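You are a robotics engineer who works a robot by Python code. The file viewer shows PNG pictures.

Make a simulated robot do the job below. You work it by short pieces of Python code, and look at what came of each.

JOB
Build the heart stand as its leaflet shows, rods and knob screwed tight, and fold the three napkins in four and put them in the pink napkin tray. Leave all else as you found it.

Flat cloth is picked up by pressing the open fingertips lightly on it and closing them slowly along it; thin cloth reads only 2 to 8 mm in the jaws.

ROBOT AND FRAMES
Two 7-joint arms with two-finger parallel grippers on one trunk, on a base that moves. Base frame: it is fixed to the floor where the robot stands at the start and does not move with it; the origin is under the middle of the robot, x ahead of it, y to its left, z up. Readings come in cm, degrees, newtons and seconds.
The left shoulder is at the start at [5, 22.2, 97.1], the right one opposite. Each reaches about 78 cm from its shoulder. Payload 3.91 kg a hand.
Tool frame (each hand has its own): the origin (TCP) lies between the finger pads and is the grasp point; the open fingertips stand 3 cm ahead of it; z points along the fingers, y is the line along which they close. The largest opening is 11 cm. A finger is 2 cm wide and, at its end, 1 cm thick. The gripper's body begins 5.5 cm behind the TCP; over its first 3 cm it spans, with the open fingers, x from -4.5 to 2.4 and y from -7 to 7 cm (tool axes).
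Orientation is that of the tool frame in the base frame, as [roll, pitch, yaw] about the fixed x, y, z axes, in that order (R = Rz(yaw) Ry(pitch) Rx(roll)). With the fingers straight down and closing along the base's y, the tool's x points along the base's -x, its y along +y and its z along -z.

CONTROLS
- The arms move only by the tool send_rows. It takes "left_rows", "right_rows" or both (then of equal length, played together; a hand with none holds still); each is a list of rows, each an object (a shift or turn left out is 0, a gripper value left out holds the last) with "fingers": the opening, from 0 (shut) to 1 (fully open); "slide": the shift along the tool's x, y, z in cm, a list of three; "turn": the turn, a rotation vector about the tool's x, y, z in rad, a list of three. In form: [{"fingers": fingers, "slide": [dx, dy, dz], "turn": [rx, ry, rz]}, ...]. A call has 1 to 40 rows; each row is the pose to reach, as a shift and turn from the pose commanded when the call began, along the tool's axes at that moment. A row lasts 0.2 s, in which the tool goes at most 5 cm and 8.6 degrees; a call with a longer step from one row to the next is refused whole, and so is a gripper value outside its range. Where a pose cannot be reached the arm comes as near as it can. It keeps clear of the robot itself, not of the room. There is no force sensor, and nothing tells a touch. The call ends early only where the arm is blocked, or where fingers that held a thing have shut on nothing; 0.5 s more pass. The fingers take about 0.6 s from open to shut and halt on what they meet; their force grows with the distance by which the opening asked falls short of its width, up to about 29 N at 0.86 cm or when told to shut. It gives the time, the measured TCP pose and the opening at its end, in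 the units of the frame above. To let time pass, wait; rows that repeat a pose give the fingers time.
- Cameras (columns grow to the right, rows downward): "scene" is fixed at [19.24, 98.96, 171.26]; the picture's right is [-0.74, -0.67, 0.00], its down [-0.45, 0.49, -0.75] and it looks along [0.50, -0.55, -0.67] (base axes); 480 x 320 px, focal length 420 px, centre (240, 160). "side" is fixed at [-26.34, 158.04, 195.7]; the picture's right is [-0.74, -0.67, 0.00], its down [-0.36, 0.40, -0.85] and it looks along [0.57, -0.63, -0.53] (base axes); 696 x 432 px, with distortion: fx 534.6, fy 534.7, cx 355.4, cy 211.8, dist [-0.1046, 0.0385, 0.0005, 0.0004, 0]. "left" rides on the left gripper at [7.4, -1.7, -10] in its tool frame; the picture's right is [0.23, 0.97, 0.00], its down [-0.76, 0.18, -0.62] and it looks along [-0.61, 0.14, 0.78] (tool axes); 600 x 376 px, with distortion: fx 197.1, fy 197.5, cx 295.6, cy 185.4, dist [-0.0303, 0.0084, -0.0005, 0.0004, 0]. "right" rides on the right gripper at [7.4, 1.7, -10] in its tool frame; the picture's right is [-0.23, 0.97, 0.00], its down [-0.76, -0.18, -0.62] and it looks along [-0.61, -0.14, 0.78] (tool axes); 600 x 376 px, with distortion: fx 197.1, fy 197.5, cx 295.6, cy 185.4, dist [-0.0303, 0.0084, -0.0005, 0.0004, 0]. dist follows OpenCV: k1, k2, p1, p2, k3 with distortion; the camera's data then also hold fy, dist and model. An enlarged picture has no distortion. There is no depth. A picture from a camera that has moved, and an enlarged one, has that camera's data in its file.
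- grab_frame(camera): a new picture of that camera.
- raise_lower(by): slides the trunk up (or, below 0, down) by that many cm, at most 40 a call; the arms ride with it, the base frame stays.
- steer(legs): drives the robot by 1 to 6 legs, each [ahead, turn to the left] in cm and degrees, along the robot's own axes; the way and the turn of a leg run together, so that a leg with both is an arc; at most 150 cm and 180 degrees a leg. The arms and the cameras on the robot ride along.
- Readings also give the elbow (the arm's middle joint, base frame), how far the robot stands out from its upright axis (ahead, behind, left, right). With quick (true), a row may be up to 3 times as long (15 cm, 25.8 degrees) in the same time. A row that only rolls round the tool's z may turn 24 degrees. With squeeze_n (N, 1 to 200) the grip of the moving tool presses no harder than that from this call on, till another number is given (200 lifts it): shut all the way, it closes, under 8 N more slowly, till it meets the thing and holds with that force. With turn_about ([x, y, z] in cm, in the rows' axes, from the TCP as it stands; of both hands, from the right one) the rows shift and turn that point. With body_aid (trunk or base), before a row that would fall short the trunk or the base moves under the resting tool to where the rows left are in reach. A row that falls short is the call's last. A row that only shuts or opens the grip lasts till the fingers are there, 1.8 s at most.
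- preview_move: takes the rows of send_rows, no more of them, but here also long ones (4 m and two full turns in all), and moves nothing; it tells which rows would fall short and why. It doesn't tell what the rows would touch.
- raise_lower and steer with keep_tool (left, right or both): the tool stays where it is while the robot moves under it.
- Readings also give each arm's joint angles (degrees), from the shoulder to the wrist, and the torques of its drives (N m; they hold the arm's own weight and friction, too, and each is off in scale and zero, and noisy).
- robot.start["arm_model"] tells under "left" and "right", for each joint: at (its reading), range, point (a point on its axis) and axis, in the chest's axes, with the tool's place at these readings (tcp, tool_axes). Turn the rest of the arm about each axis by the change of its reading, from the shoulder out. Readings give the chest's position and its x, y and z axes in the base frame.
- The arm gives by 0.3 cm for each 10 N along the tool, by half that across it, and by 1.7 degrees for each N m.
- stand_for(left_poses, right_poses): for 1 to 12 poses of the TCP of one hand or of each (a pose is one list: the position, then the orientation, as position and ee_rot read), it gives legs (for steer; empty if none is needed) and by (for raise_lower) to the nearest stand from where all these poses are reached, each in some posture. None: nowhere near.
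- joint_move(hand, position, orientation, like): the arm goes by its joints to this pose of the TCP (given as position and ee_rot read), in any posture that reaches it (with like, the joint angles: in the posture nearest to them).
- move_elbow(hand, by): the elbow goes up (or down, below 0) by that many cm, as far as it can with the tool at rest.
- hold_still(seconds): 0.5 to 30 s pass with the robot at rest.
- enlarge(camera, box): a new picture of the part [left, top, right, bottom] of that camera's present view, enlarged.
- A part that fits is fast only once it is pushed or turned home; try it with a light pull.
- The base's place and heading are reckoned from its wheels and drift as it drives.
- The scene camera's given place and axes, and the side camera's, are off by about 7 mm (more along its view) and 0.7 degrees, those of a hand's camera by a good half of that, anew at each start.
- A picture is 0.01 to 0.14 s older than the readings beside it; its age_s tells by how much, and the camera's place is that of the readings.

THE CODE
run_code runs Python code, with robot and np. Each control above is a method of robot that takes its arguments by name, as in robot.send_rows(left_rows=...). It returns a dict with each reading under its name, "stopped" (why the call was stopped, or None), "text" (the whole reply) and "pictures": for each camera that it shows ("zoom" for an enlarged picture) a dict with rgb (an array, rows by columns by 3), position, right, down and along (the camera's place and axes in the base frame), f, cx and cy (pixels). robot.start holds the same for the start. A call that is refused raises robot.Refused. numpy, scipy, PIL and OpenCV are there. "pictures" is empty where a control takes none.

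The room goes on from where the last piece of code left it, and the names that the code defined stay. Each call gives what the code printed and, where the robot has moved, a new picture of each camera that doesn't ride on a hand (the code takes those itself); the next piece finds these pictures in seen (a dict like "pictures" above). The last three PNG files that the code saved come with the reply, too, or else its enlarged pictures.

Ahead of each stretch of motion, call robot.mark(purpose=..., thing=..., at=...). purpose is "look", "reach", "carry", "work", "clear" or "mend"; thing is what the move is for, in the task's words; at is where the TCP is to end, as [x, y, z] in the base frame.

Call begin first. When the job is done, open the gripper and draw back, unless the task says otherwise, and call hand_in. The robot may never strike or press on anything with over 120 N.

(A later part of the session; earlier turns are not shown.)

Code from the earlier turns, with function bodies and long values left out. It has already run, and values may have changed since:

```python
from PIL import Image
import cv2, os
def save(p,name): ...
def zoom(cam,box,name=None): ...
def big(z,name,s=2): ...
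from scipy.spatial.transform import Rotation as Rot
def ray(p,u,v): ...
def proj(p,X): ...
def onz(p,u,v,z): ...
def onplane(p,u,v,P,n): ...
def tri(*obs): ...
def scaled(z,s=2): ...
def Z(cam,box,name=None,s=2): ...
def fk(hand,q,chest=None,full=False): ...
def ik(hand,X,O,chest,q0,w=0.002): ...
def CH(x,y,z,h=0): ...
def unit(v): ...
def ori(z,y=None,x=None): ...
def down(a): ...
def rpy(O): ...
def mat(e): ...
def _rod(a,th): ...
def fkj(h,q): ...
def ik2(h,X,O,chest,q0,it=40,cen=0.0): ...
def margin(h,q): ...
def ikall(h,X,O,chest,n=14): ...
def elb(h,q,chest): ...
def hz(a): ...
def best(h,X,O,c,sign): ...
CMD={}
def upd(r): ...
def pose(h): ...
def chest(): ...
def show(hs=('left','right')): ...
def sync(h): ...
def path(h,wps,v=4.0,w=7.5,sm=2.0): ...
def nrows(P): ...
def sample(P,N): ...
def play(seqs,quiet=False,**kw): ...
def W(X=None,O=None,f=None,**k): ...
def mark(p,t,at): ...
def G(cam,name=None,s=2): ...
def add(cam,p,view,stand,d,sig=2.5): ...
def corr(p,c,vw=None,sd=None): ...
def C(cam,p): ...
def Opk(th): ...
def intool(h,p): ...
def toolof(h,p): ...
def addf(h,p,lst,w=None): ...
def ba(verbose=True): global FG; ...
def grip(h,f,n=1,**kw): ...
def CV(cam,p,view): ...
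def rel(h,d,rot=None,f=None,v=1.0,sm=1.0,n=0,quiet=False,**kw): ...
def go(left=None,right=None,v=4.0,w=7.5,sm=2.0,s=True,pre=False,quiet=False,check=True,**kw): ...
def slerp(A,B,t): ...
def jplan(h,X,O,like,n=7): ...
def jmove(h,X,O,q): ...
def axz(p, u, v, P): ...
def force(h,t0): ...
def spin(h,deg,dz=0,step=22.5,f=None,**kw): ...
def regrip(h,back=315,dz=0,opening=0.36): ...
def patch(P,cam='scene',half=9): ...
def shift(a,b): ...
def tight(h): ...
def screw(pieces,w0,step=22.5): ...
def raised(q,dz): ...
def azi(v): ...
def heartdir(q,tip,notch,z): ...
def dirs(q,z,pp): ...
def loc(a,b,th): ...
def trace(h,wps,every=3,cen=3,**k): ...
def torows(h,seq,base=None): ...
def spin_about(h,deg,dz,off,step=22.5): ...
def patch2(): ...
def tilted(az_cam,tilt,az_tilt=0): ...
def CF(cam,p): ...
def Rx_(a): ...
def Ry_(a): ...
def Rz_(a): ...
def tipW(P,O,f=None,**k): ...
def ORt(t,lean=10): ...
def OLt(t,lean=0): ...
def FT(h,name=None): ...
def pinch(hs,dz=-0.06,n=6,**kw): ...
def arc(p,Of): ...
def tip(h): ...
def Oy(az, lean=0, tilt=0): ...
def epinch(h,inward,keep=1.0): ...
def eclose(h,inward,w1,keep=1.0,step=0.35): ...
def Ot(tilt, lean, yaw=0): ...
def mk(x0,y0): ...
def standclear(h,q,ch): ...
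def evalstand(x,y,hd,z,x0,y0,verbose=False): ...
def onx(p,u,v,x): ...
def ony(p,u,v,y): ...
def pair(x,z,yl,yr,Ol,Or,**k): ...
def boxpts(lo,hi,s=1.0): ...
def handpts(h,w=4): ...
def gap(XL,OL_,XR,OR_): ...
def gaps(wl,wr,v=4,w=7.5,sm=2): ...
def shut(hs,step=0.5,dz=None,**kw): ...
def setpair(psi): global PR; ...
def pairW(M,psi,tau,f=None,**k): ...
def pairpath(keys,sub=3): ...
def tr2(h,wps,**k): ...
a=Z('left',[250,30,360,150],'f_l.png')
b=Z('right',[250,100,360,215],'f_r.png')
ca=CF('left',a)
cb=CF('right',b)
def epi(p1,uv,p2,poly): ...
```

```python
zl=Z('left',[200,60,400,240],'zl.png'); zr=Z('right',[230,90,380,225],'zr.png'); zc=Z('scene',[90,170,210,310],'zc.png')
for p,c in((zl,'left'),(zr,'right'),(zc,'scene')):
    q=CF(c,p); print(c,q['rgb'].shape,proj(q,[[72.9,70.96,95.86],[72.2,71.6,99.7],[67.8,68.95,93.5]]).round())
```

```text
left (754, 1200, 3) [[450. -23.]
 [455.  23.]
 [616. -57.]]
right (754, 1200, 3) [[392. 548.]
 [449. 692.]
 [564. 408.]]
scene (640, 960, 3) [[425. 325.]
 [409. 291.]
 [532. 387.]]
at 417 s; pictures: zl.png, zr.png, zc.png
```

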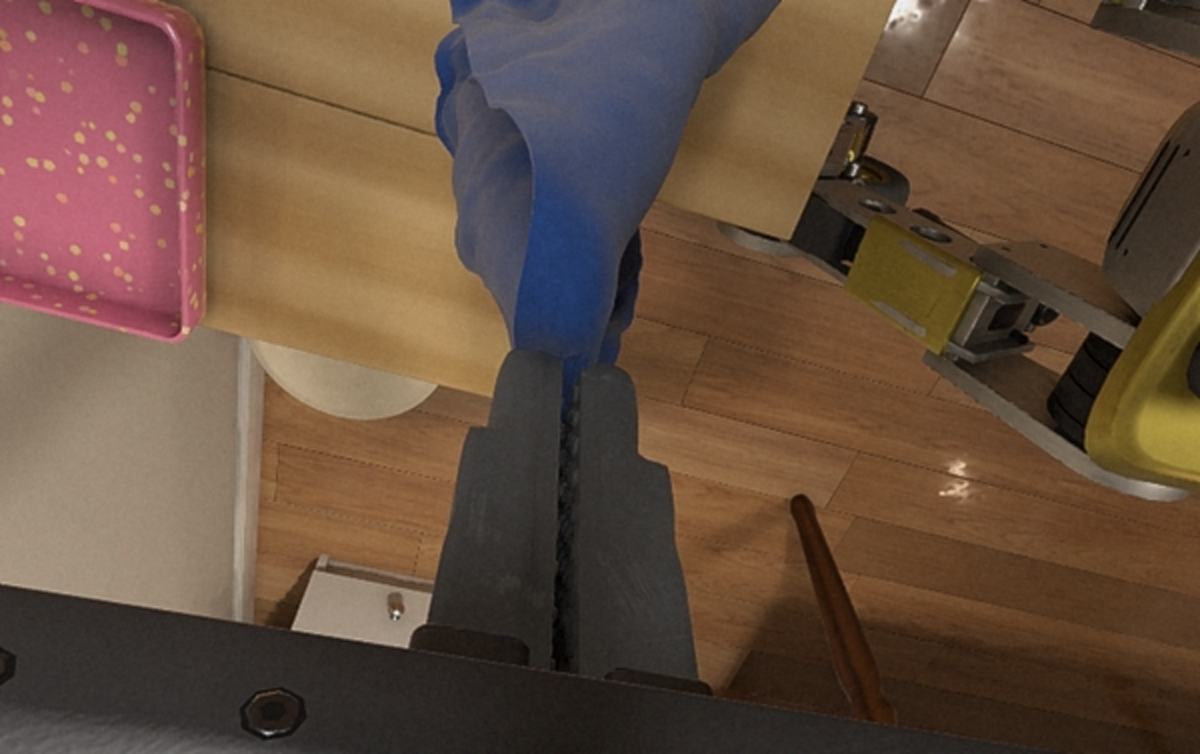

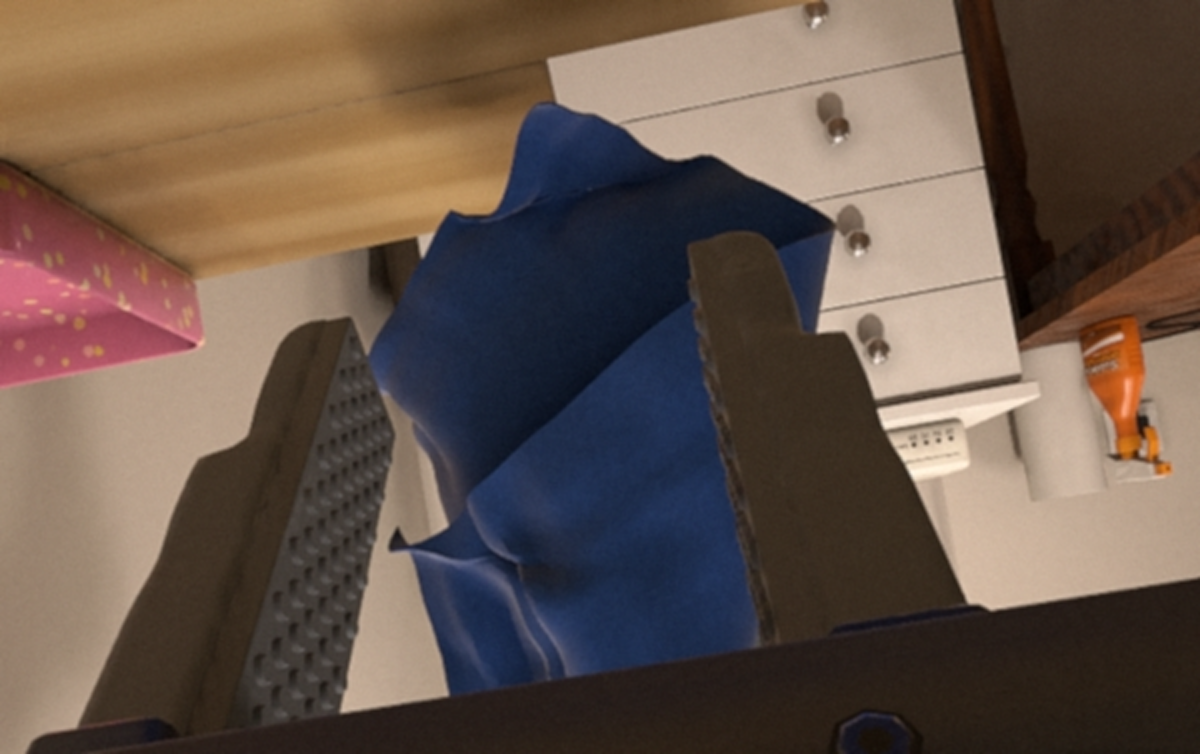

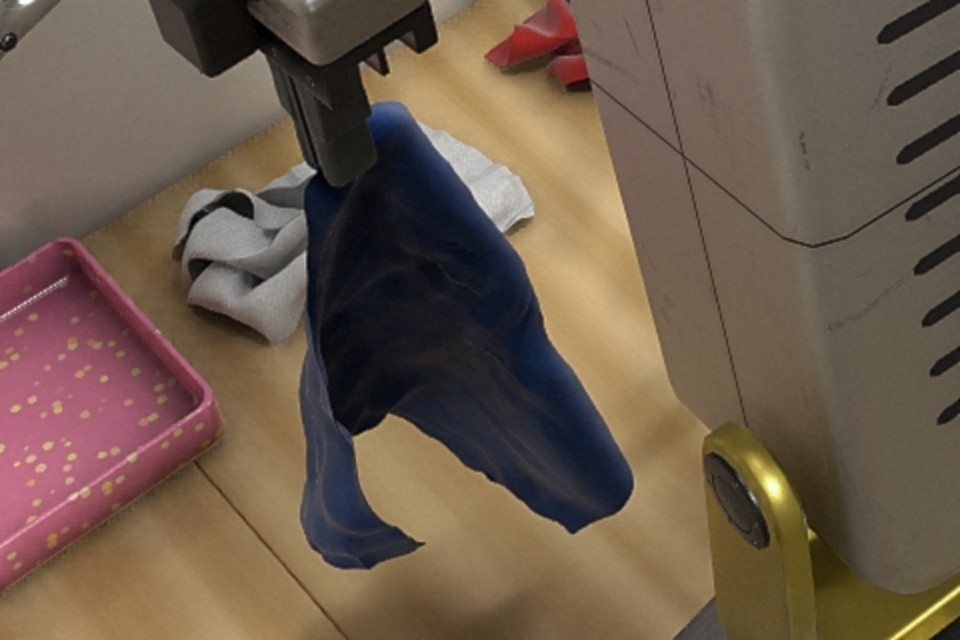

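```python
XL,OL=pose('left'); rot=-85
B0=np.array([72.9,70.96,95.86]); XLn=np.array([68.5,73.0,117.0])
B1=XLn+Rz_(rot)@(B0-XL); print(B1)
OR=Rz_(30)@Ot(0,-55); print(OR[:,2])
wl=[W(XLn,Rz_(rot)@down(270),w=6)]; wr=[tipW(B1-5.0*OR[:,2]+[0,0,0],OR,3.6/11)]
go(left=wl,right=wr,pre=True); tr2('right',wr); trace('left',wl,every=4); trace('right',wr,every=3); gaps(wl,wr)
wr2=[tipW(B1+2*OR[:,2],OR,3.6/11)]; tr2('right',wr+wr2); print(gap(XLn,Rz_(rot)@down(270),wr2[0]['X'],OR))
```

```text
[64.86 67.88 95.87]
[-0.41  0.71 -0.57]
17 rows: every row is in reach
right stand clearance 9.2 end q [ 84.  61. -87. 107. 140. -73. -80.] 0.0
1 [ 68.13  74.99 116.99] [125.  12. -90.  88. -56.  98. -15.] 0.0 [ 60. 102. 131.]
5 [ 68.22  74.49 116.99] [125.  11. -90.  87. -55.  98. -36.] 0.0 [ 60. 102. 131.]
9 [ 68.32  73.95 117.  ] [125.  10. -90.  86. -55.  98. -59.] 0.0 [ 60. 101. 131.]
13 [ 68.42  73.4  117.  ] [125.   9. -90.  85. -55.  97. -82.] 0.0 [ 60. 101. 131.]
17 [ 68.5  73.  117. ] [126.   8. -91.  85. -55.  97. -99.] 0.0 [ 60. 100. 131.]
1 [67.12 56.98 96.15] [ 84.  81. -96. 123. 128. -52. -66.] 0.0 [ 46.  24. 113.]
4 [67.71 60.03 98.67] [ 85.  70. -91. 114. 137. -64. -75.] 0.0 [ 52.  26. 113.]
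7 [ 68.14  62.21 100.46] [ 84.  61. -87. 107. 140. -73. -80.] 0.0 [ 56.  28. 112.]
gaps [np.float64(21.7), np.float64(21.3), np.float64(20.6), np.float64(19.8), np.float64(18.9), np.float64(17.9), np.float64(16.9), np.float64(16.0), np.float64(15.0), np.float64(14.2), np.float64(13.3), np.float64(12.6), np.float64(12.0), np.float64(11.6), np.float64(11.1), np.float64(10.8), np.float64(10.7)]
right stand clearance 8.2 end q [ 79.  56. -90. 113. 134. -62. -76.] 0.0
10.264665298268651
at 417 s; pictures: scene, side
```

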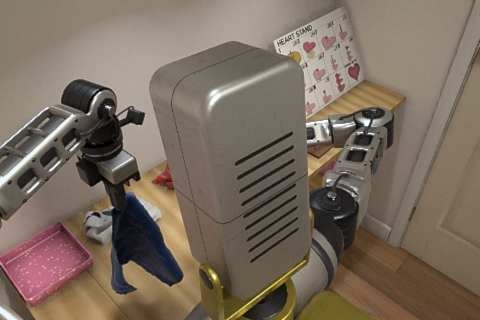

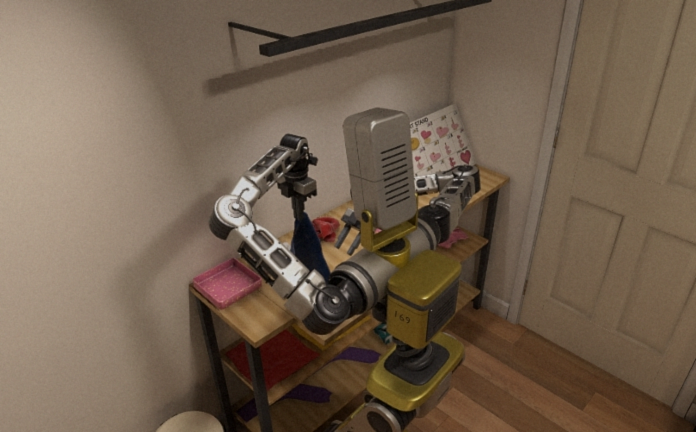

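```python
mark('reach','blue napkin, second corner',wr[0]['X'])
go(left=wl,right=wr); show()
zl=Z('left',[200,20,440,230],'zl.png'); zr=Z('right',[230,90,380,225],'zr.png'); zc=Z('scene',[90,170,210,310],'zc.png')
for p,c in((zl,'left'),(zr,'right'),(zc,'scene')):
    q=CF(c,p); print(c,proj(q,B1).round())
```

```text
left [68.52, 73.09, 116.98] [180.0, 0.0, -174.9] w 0.15 q [120.2, 7.7, -83.6, 84.5, -60.5, 102.1, -96.1] tq [11.57, 2.94, 4.38, -3.57, 0.0, 0.01, -0.05] elb [61.4, 100.2, 129.0]
right [68.07, 62.26, 100.49] [179.9, 54.7, -60.5] w 3.75 q [88.0, 61.1, -91.9, 107.6, 141.8, -71.9, -80.8] tq [8.84, -0.97, 6.3, 0.48, 0.74, 0.2, 0.02] elb [55.5, 28.2, 113.2]
t 420.7 stopped None base [32.07, 74.83, 2.7] chest [32.04, 74.39, 113.8]
left err [ 0.02  0.09 -0.02] [0.  0.  0.1]
right err [-0.07  0.05  0.03] [-0.29 -0.1  -0.42]
left [68.52, 73.09, 116.98] [180.0, 0.0, -174.9] w 0.15 q [120.2, 7.7, -83.6, 84.5, -60.5, 102.1, -96.1] tq [11.57, 2.94, 4.38, -3.57, 0.0, 0.01, -0.05] elb [61.4, 100.2, 129.0]
right [68.07, 62.26, 100.49] [179.9, 54.7, -60.5] w 3.75 q [88.0, 61.1, -91.9, 107.6, 141.8, -71.9, -80.8] tq [8.84, -0.97, 6.3, 0.48, 0.74, 0.2, 0.02] elb [55.5, 28.2, 113.2]
t 420.7 stopped None base [32.07, 74.83, 2.7] chest [32.04, 74.39, 113.8]
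left [400. 123.]
right [533. 199.]
scene [583. 378.]
at 422 s; pictures: scene, side, zl.png, zr.png, zc.png
```

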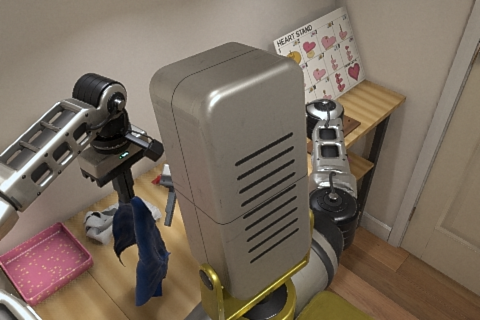

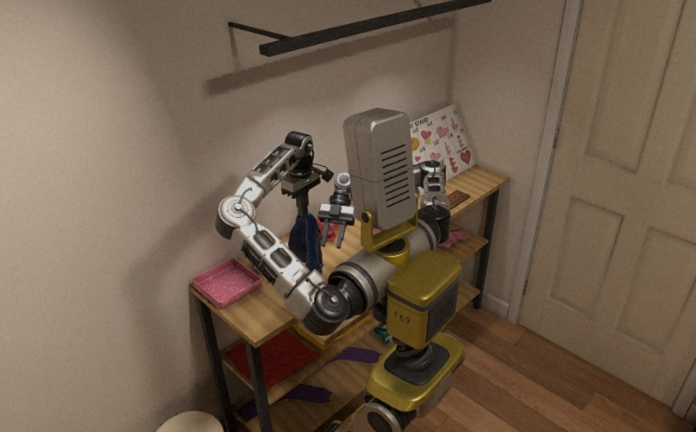

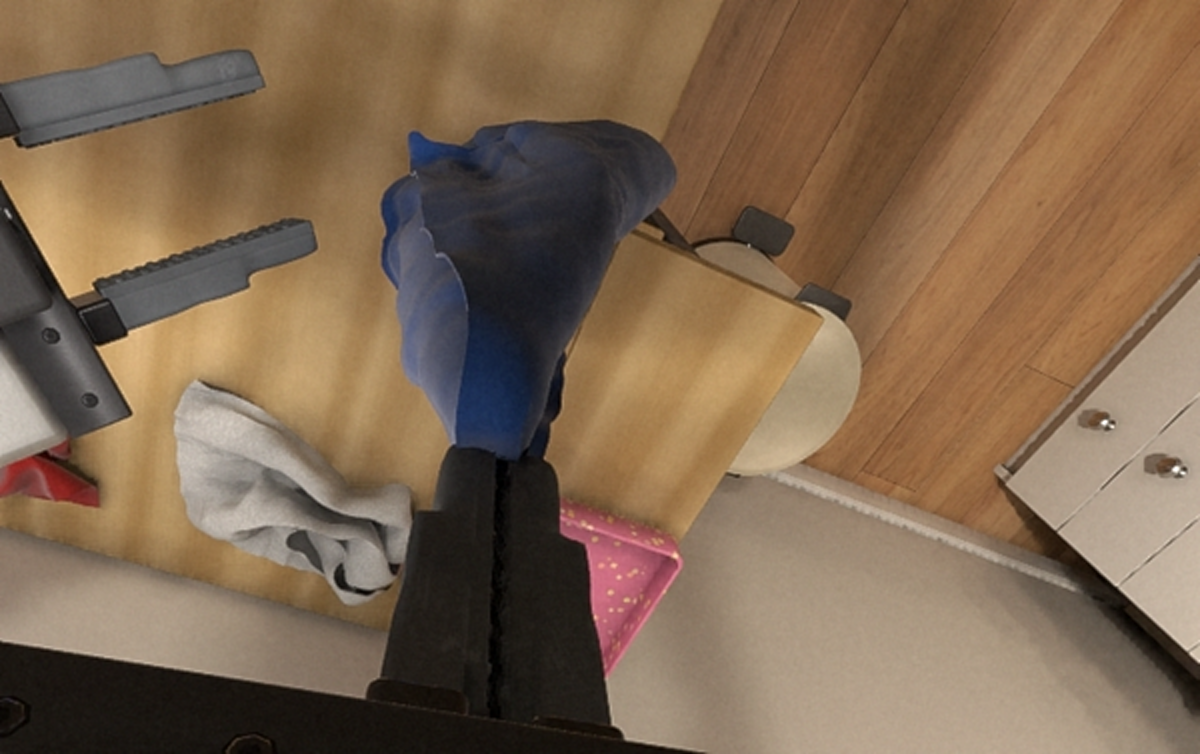

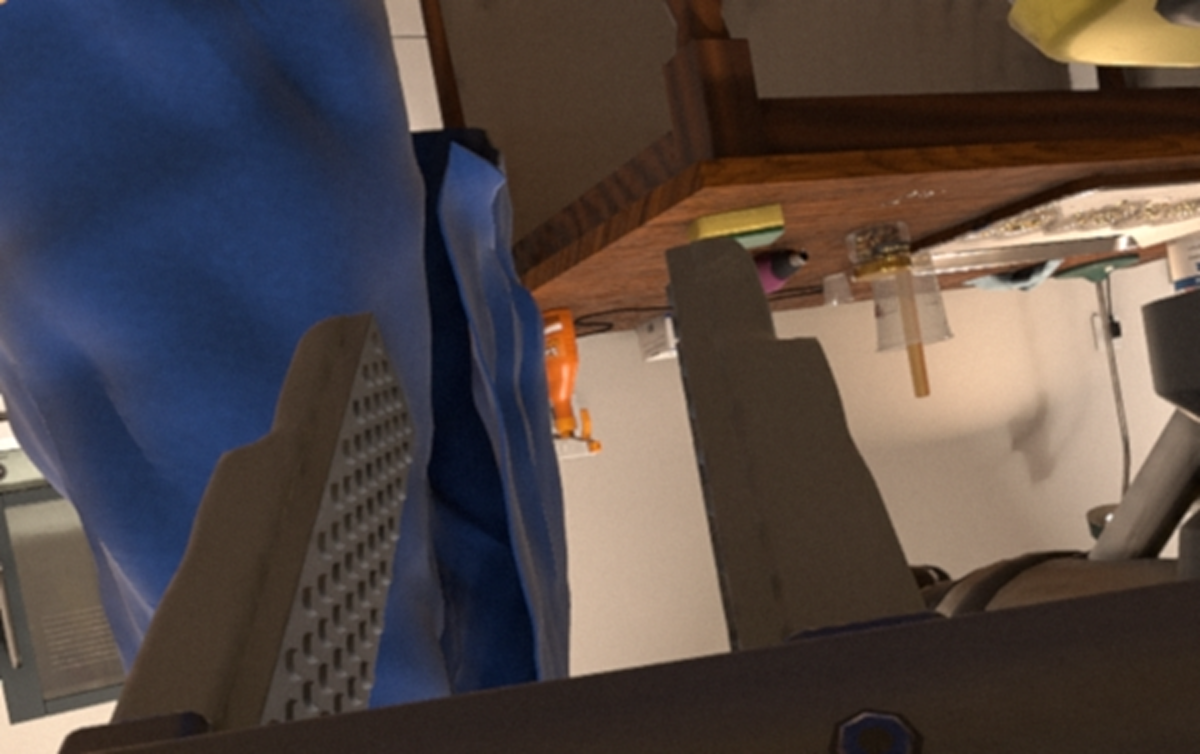

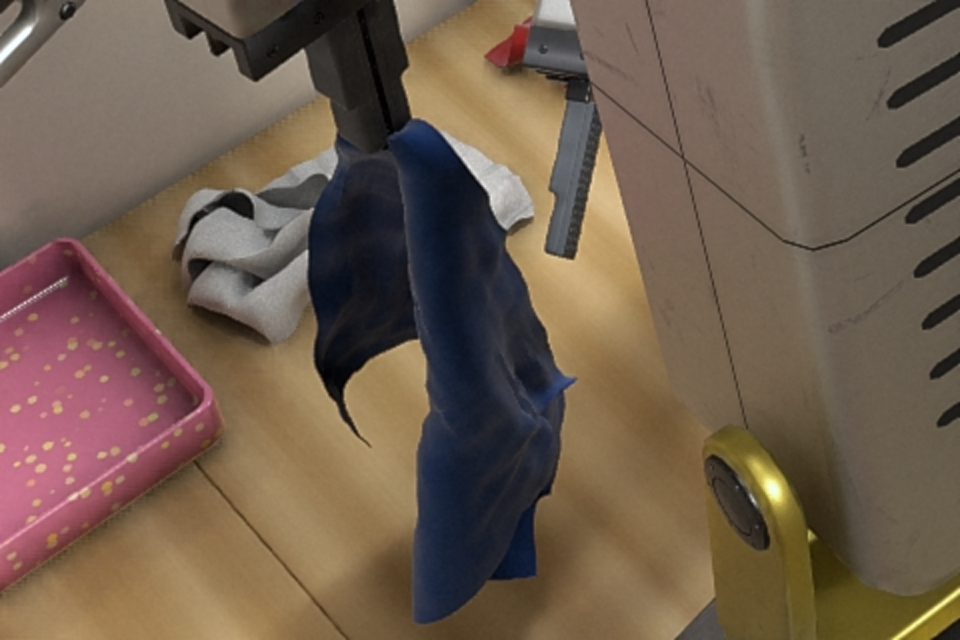

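```python
L,R_,S_=CF('left',zl),CF('right',zr),CF('scene',zc)
print(tri((L,411,132),(S_,577,378)))
print(tri((L,411,132),(R_,503,178)))
print(tri((L,411,132),(R_,452,143)))
Bn=tri((L,411,132),(S_,577,378))[0]; print(proj(R_,Bn))
polyR=[(503,178),(495,200),(499,250),(515,310),(522,400),(540,500),(545,680)]
polyR2=[(452,143),(440,210),(465,310),(475,370),(505,460),(510,540),(535,680)]
for uv in [(413,175),(423,227),(438,255),(465,290)]:
    print(uv,epi(L,uv,R_,polyR),epi(L,uv,R_,polyR2))
polyM=[(385,0),(410,135),(430,270),(432,450),(440,600),(445,690)]
for uv in [(382,210),(400,180),(397,290),(405,370)]:
    print('main',uv,epi(L,uv,R_,polyM))
```

```text
(array([64.89, 68.3 , 96.27]), array([0.09, 0.09]))
(array([65.1 , 68.32, 95.34]), array([0.05, 0.05]))
(array([65.52, 68.39, 94.59]), array([0.4, 0.4]))
[526.99 228.69]
(413, 175) (array([ 65.35,  69.14, 101.66]), np.float64(0.0), array([541., 537.])) (array([66.14, 68.83, 97.03]), np.float64(0.0), array([459., 286.]))
(423, 227) (array([ 65.81,  69.84, 104.41]), np.float64(0.28), array([545., 680.])) (array([ 65.91,  69.86, 104.35]), np.float64(0.2), array([535., 680.]))
(438, 255) (array([ 66.  ,  70.35, 104.58]), np.float64(0.65), array([545., 680.])) (array([ 66.1 ,  70.38, 104.52]), np.float64(0.56), array([535., 680.]))
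(465, 290) (array([ 66.15,  71.26, 104.88]), np.float64(1.12), array([545., 680.])) (array([ 66.25,  71.3 , 104.82]), np.float64(1.03), array([535., 680.]))
main (382, 210) (array([67.22, 68.17, 99.1 ]), np.float64(0.01), array([432., 407.]))
main (400, 180) (array([66.74, 68.27, 95.48]), np.float64(0.0), array([418., 191.]))
main (397, 290) (array([ 67.86,  69.51, 104.11]), np.float64(0.31), array([445., 690.]))
main (405, 370) (array([ 68.81,  70.16, 104.67]), np.float64(1.49), array([445., 690.]))
at 422 s; pictures: none, as the robot has not moved
```

```python
old=np.array([[72.2,71.6,99.7],[72.4,71.85,98.0],[72.6,71.96,96.4],[72.9,70.96,95.86],[71.9,70.9,95.9],[70.7,70.6,95.1],[67.8,68.95,93.5],[64.8,68,91.9]])
new=np.array([pose('left')[0]+Rz_(-85)@(p-XL) for p in old]); print(new); print(R_['position'],L['position'])
def ov(p,pts,name,col=(255,255,0),extra=None):
    im=np.ascontiguousarray(p['rgb'].copy()); im=(255*(im/255.)**0.7).astype(np.uint8)
    for u,v in np.atleast_2d(proj(p,pts)): cv2.circle(im,(int(u),int(v)),3,col,-1)
    for poly in (extra or []):
        cv2.polylines(im,[np.atleast_2d(proj(p,poly)).astype(np.int32)],True,(0,255,0),1)
    Image.fromarray(im).save(name)
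from PIL import Image
zr2=Z('right',[255,80,345,170]); R2=CF('right',zr2); zl2=Z('left',[250,40,350,110]); L2=CF('left',zl2); zc2=Z('scene',[140,230,190,300]); S2=CF('scene',zc2)
ov(R2,new,'a.png'); ov(L2,new,'b.png'); ov(S2,new,'c.png')
```

```text
[[65.46 68.73 99.69]
 [65.73 68.55 97.99]
 [65.85 68.36 96.39]
 [64.88 67.97 95.85]
 [64.74 68.96 95.89]
 [64.33 70.13 95.09]
 [62.44 72.88 93.49]
 [61.23 75.78 91.89]]
[ 72.52  50.52 100.71] [ 60.96  70.87 127.31]
at 422 s; pictures: a.png, b.png, c.png
```

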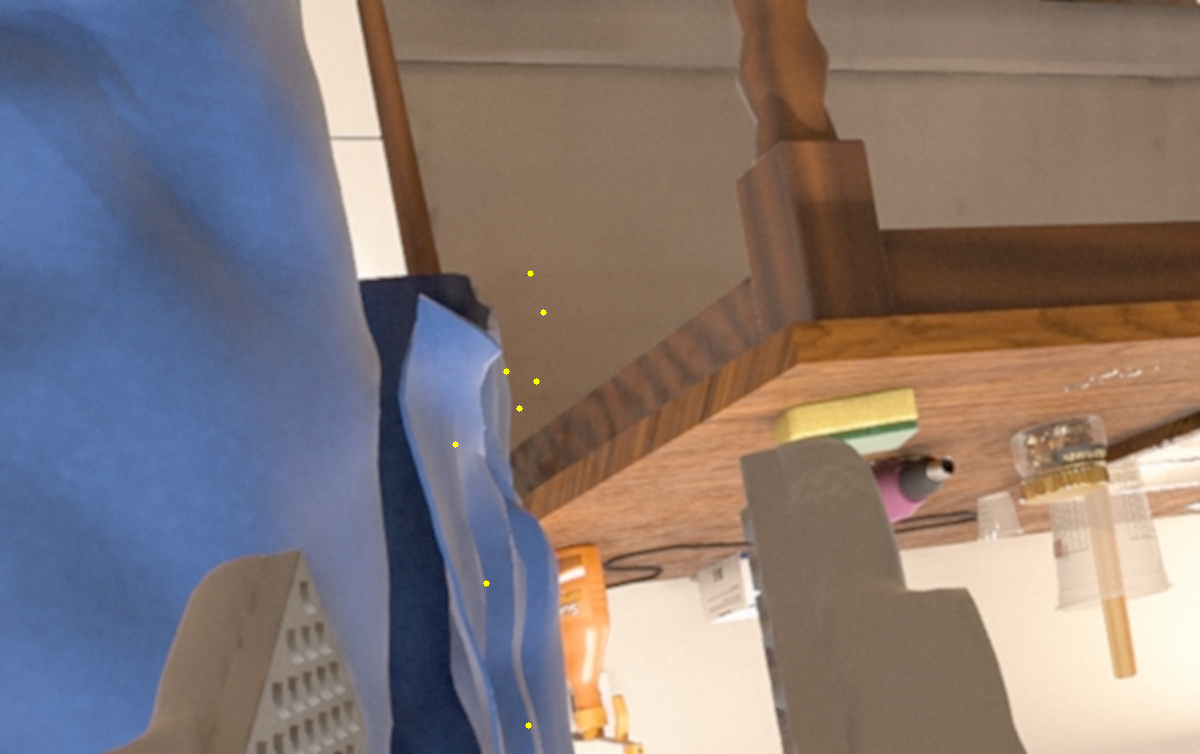

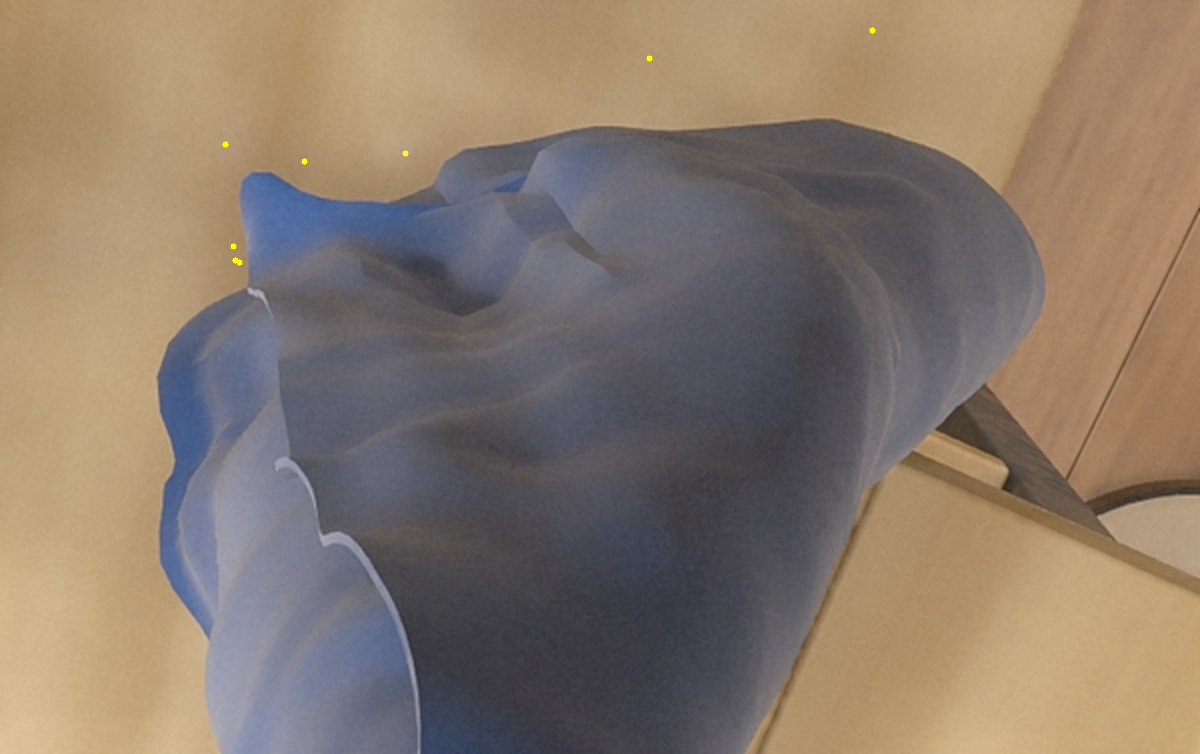

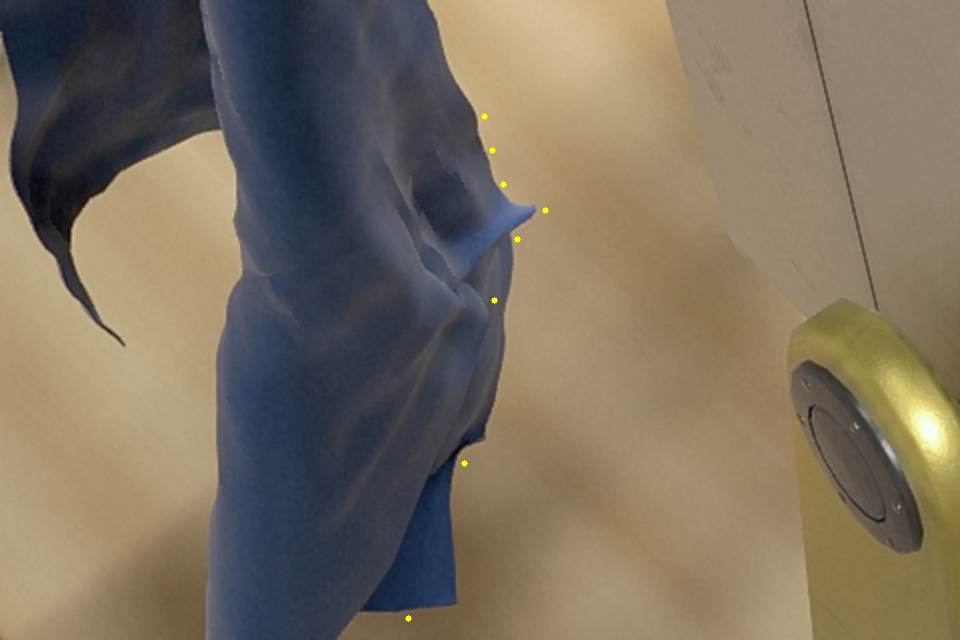

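```python
print(tri((R2,420,293),(L2,248,290)), tri((R2,502,355),(L2,255,175)))
cdir=np.array([np.cos(np.radians(30)),np.sin(np.radians(30)),0])
T=np.array([64.9,70.0,94.9]); T=T+cdir*(90.85-T@cdir); print(T,T@cdir)
mark('reach','blue napkin, second corner',T-3*OR[:,2])
go(right=tipW(T-2.9*OR[:,2],OR,2.8/11),v=2,s=False)
zr2=Z('right',[245,80,355,180],'a.png'); zl2=Z('left',[230,30,360,120],'b.png')
```

```text
(array([66.25, 68.41, 94.7 ]), array([0.31, 0.31])) (array([65.12, 68.35, 95.42]), array([0.02, 0.02]))
[64.59 69.82 94.9 ] 90.85
right [67.02, 65.73, 98.27] [179.8, 54.7, -60.5] w 2.76 q [85.0, 57.0, -92.6, 110.1, 138.6, -65.2, -78.4] tq [8.46, -1.11, 6.53, 0.55, 0.75, 0.14, -0.01] elb [57.1, 29.5, 112.1]
t 423.3 stopped None base [32.07, 74.83, 2.7] chest [32.04, 74.39, 113.8]
right err [ 0.01  0.09 -0.01] [-0.32 -0.05 -0.34]
at 423 s; pictures: scene, side, a.png, b.png
```

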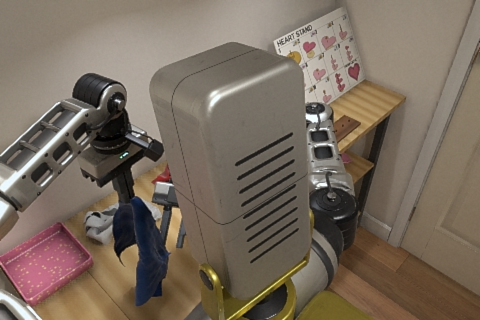

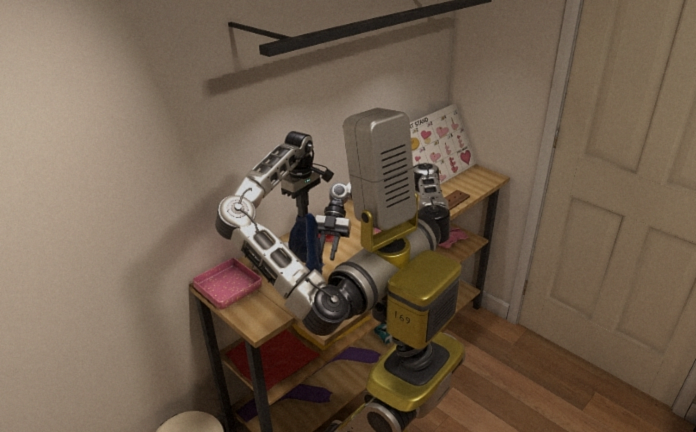

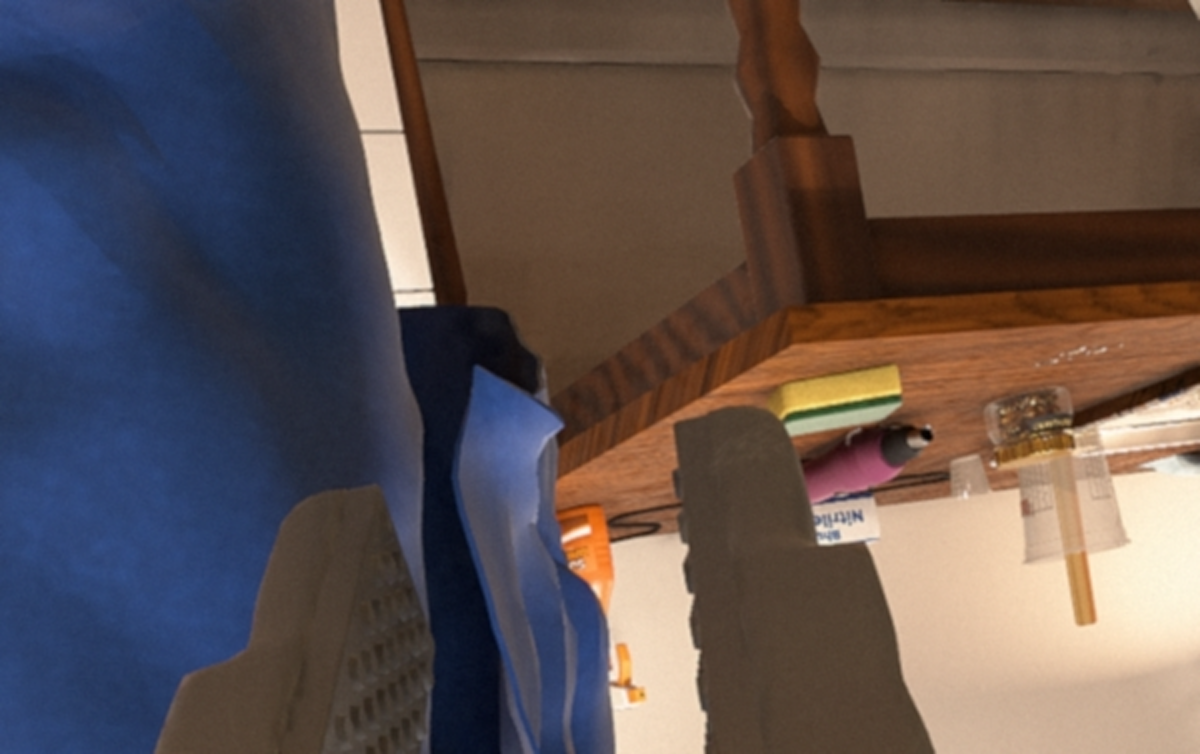

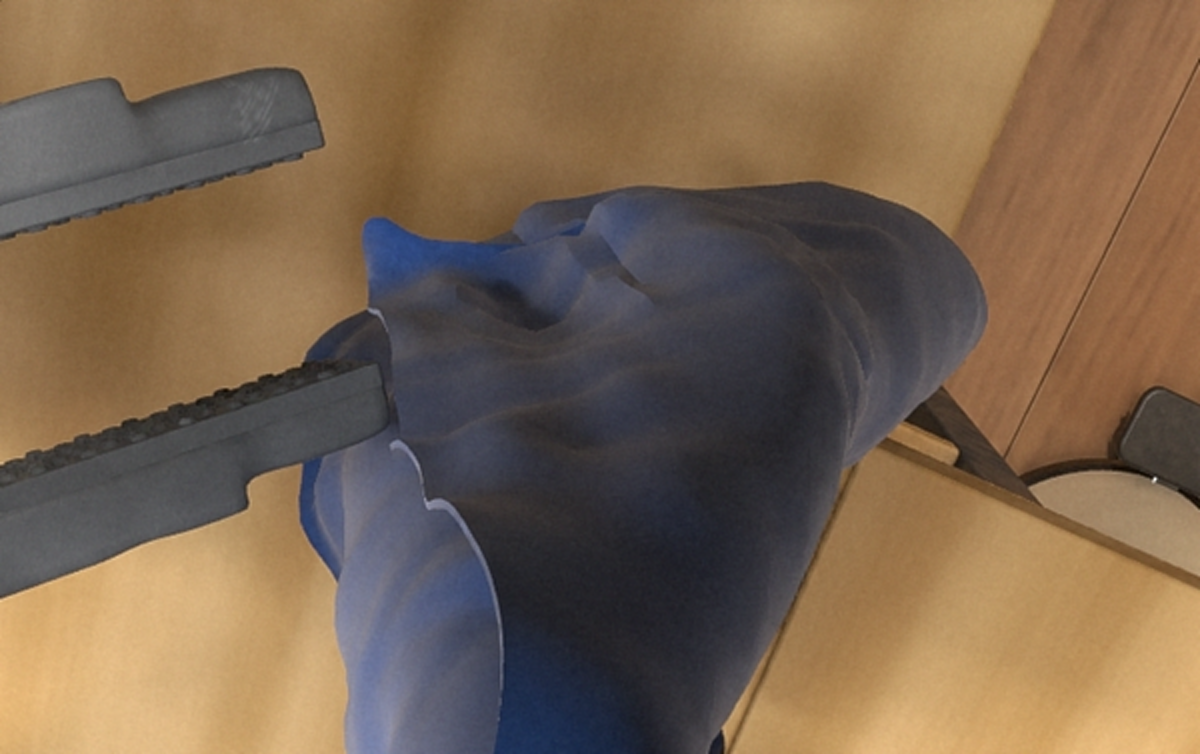

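```python
T2=T-0.3*cdir-0.2*OR[:,2]+[0,0,-0.1]
go(right=[tipW(T-2.3*OR[:,2]-0.25*cdir,OR),tipW(T2,OR)],v=1.2,sm=0.5,s=False)
zr2=Z('right',[245,90,365,200],'a.png'); zl2=Z('left',[230,30,360,120],'b.png')
```

```text
right [65.62, 67.53, 96.58] [179.8, 54.7, -60.6] w 2.76 q [84.1, 55.3, -95.2, 112.8, 136.6, -60.0, -77.5] tq [8.64, -0.41, 5.95, 0.39, 0.76, 0.13, -0.03] elb [57.8, 30.1, 111.7]
t 424.3 stopped None base [32.07, 74.83, 2.7] chest [32.04, 74.39, 113.82]
right err [-0.02  0.13 -0.06] [-0.32 -0.05 -0.44]
at 425 s; pictures: scene, side, a.png, b.png
```

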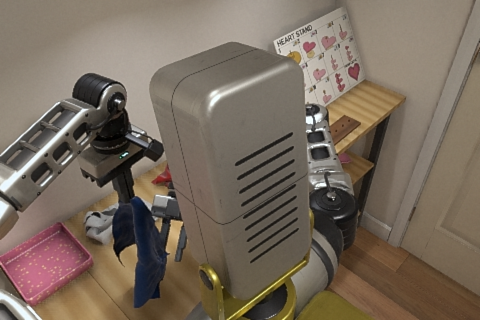

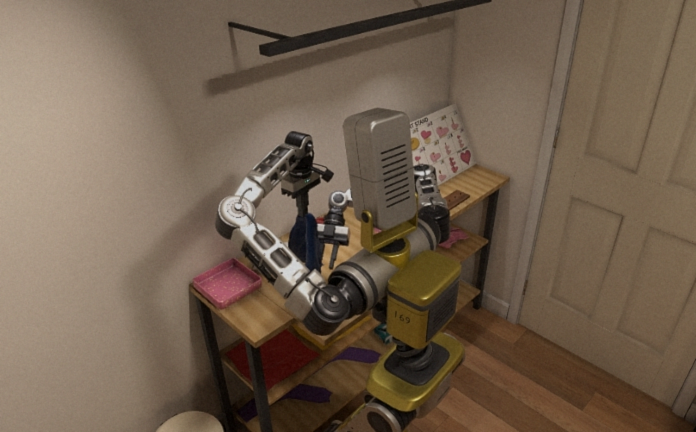

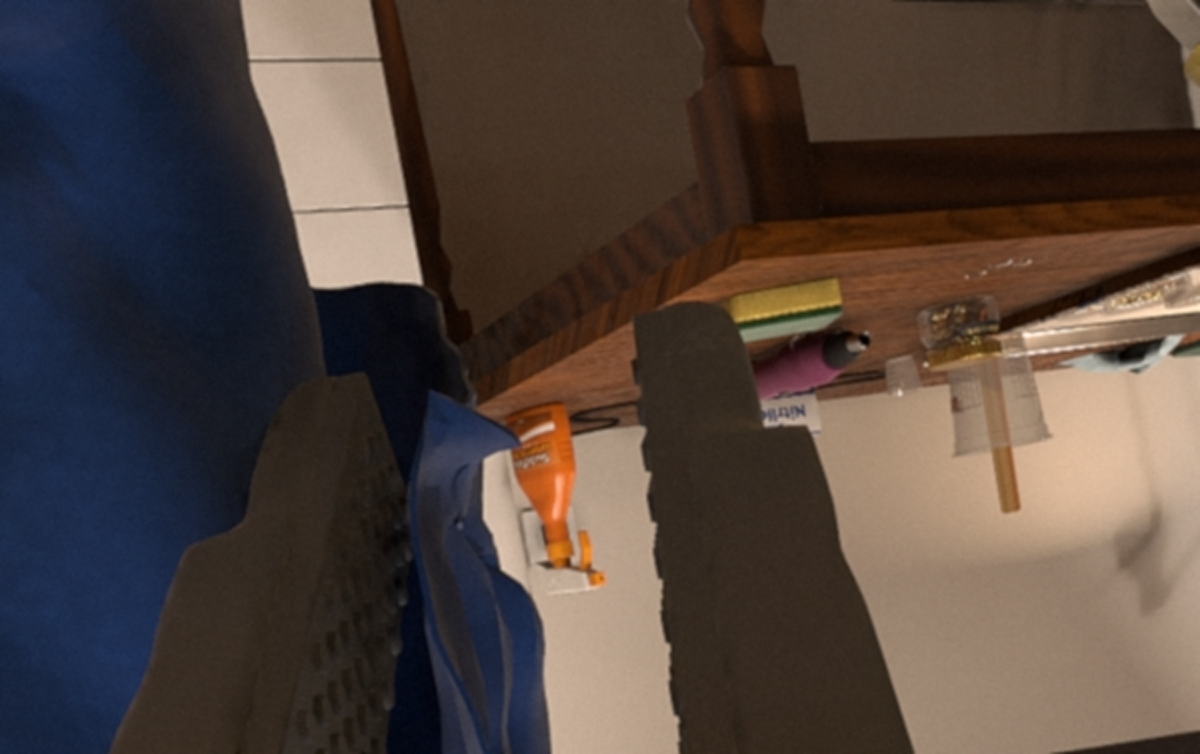

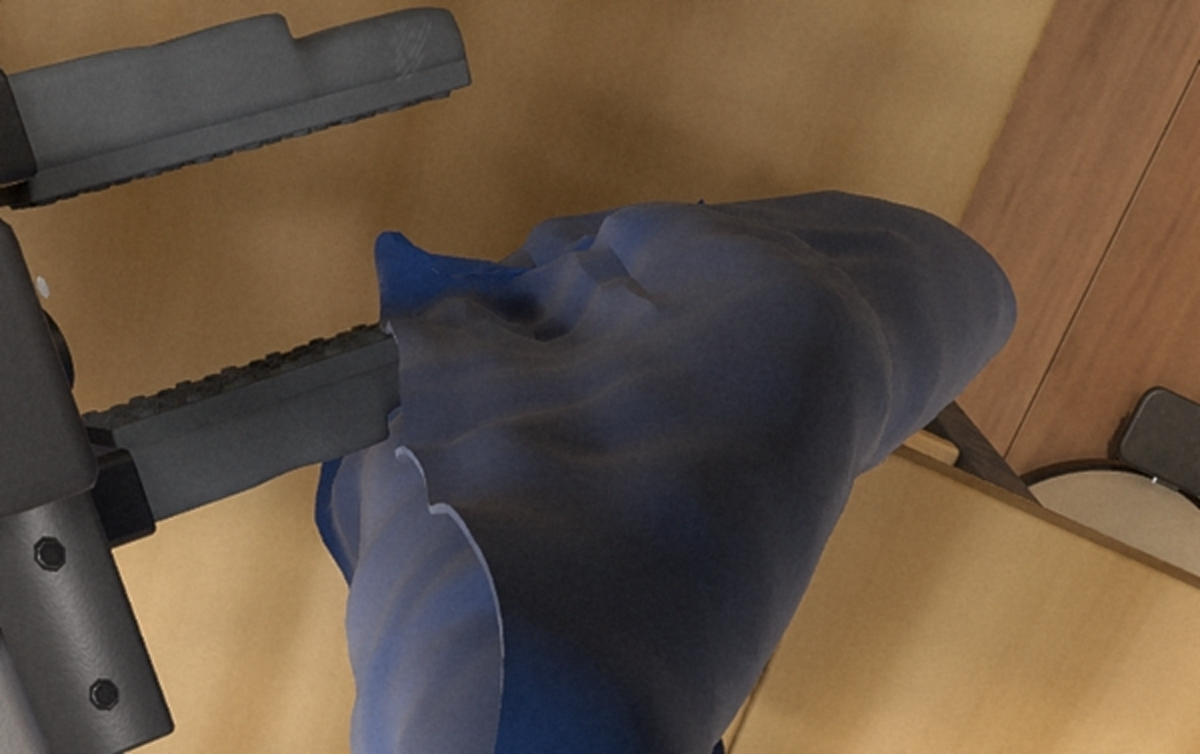

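```python
shut(['right'],step=0.7); a=FT('right','a.png')
tl,tr_=tip('left'),tip('right'); print(tl,tr_,np.linalg.norm(tl-tr_))
OH=Ot(-8,0); wl=[];wr=[]
from scipy.spatial.transform import Slerp
def slerp(A,B,s): return Slerp([0,1],Rot.from_matrix([A,B]))(s).as_matrix()
M0=(tl+tr_)/2; d0=tl-tr_; M1=np.array([61.5,67.8,105.5]); d1=np.array([0,19.3,0])
for s_ in (0.25,0.5,0.75,1):
    d=unit(unit(d0)*(1-s_)+unit(d1)*s_)*(18.5 if s_<1 else 19.3); M=M0+(M1-M0)*s_
    wl.append(tipW(M+d/2,slerp(CMD['left'][1],OH,s_))); wr.append(tipW(M-d/2,slerp(CMD['right'][1],OH,s_)))
go(left=wl,right=wr,pre=True,v=3); gaps(wl,wr); tr2('right',wr)
```

```text
{'right': 0.21} 426.6 None
[ 68.51  73.1  113.98] [64.45 69.63 94.88] 19.836669268069787
14 rows: every row is in reach
gaps [np.float64(9.9), np.float64(9.6), np.float64(9.1), np.float64(8.9), np.float64(9.0), np.float64(9.5), np.float64(9.5), np.float64(7.8), np.float64(6.4), np.float64(5.3), np.float64(4.5), np.float64(4.2), np.float64(4.3), np.float64(4.3)]
right stand clearance 8.7 end q [122.  53. -96. 126. 125. -97. -13.] 0.0
at 427 s; pictures: scene, side, a.png
```

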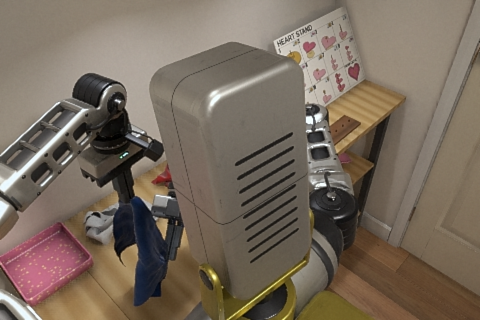

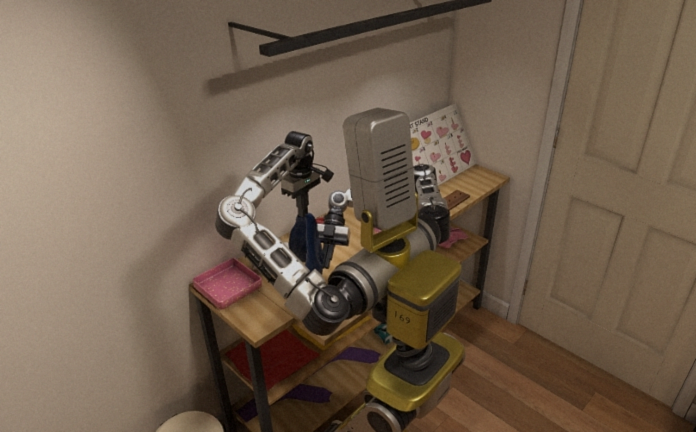

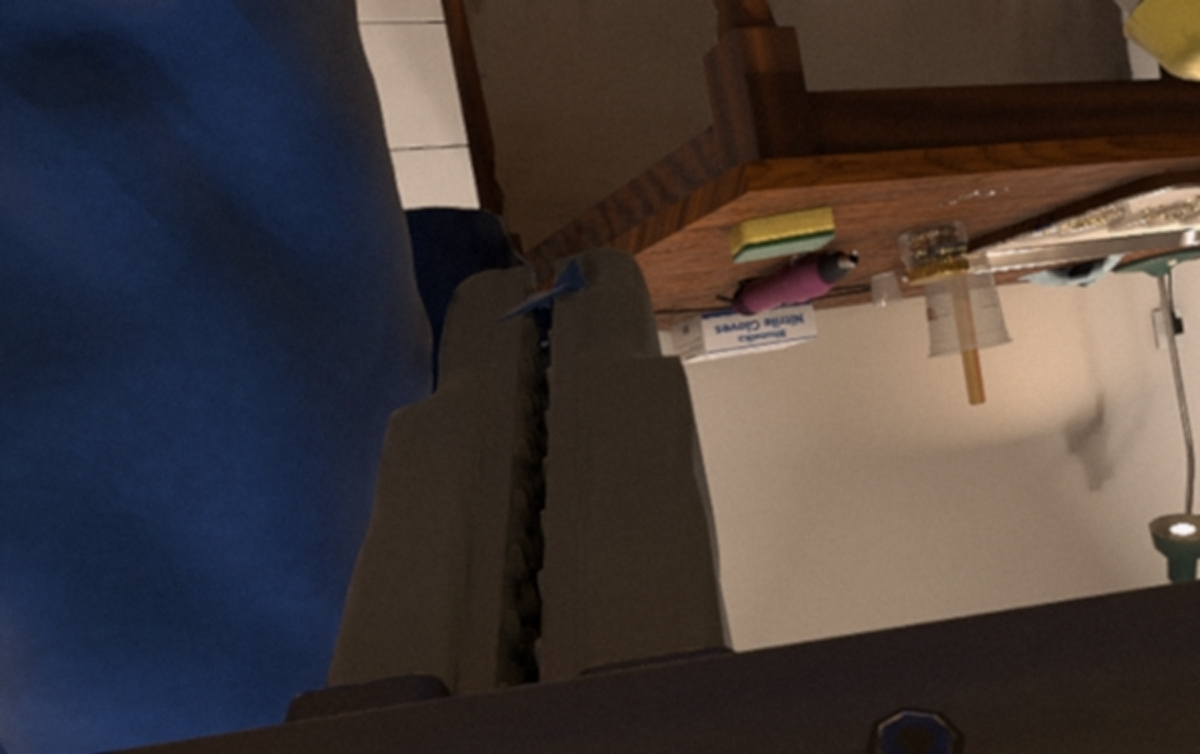

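```python
mark('work','blue napkin, spread',wr[-1]['X'])
go(left=wl,right=wr,v=3,s=False)
zc=Z('scene',[90,170,230,320],'c.png'); pl=G('left','b.png'); zs=Z('side',[260,170,400,320],'a.png')
```

```text
left [61.91, 77.41, 108.48] [172.0, 0.2, -90.1] w 0.15 q [126.0, 18.3, -100.4, 109.3, -49.0, 82.7, -8.9] tq [10.44, 2.01, 3.76, -4.08, 0.03, -0.12, -0.07] elb [59.1, 105.5, 130.5]
right [61.92, 58.03, 108.46] [171.8, 0.2, -89.8] w 0.21 q [123.0, 53.1, -97.1, 125.9, 125.3, -96.1, -14.0] tq [6.92, -3.32, 4.71, -1.98, 0.09, -0.09, -0.04] elb [55.7, 30.7, 124.2]
t 429.9 stopped None base [32.07, 74.83, 2.7] chest [32.03, 74.38, 113.86]
left err [-0.01 -0.04  0.01] [ 0.2 -0.  -0.1]
right err [ 0.   -0.12 -0.01] [0.2 0.2 0.2]
at 432 s; pictures: scene, side, c.png, b.png, a.png
```

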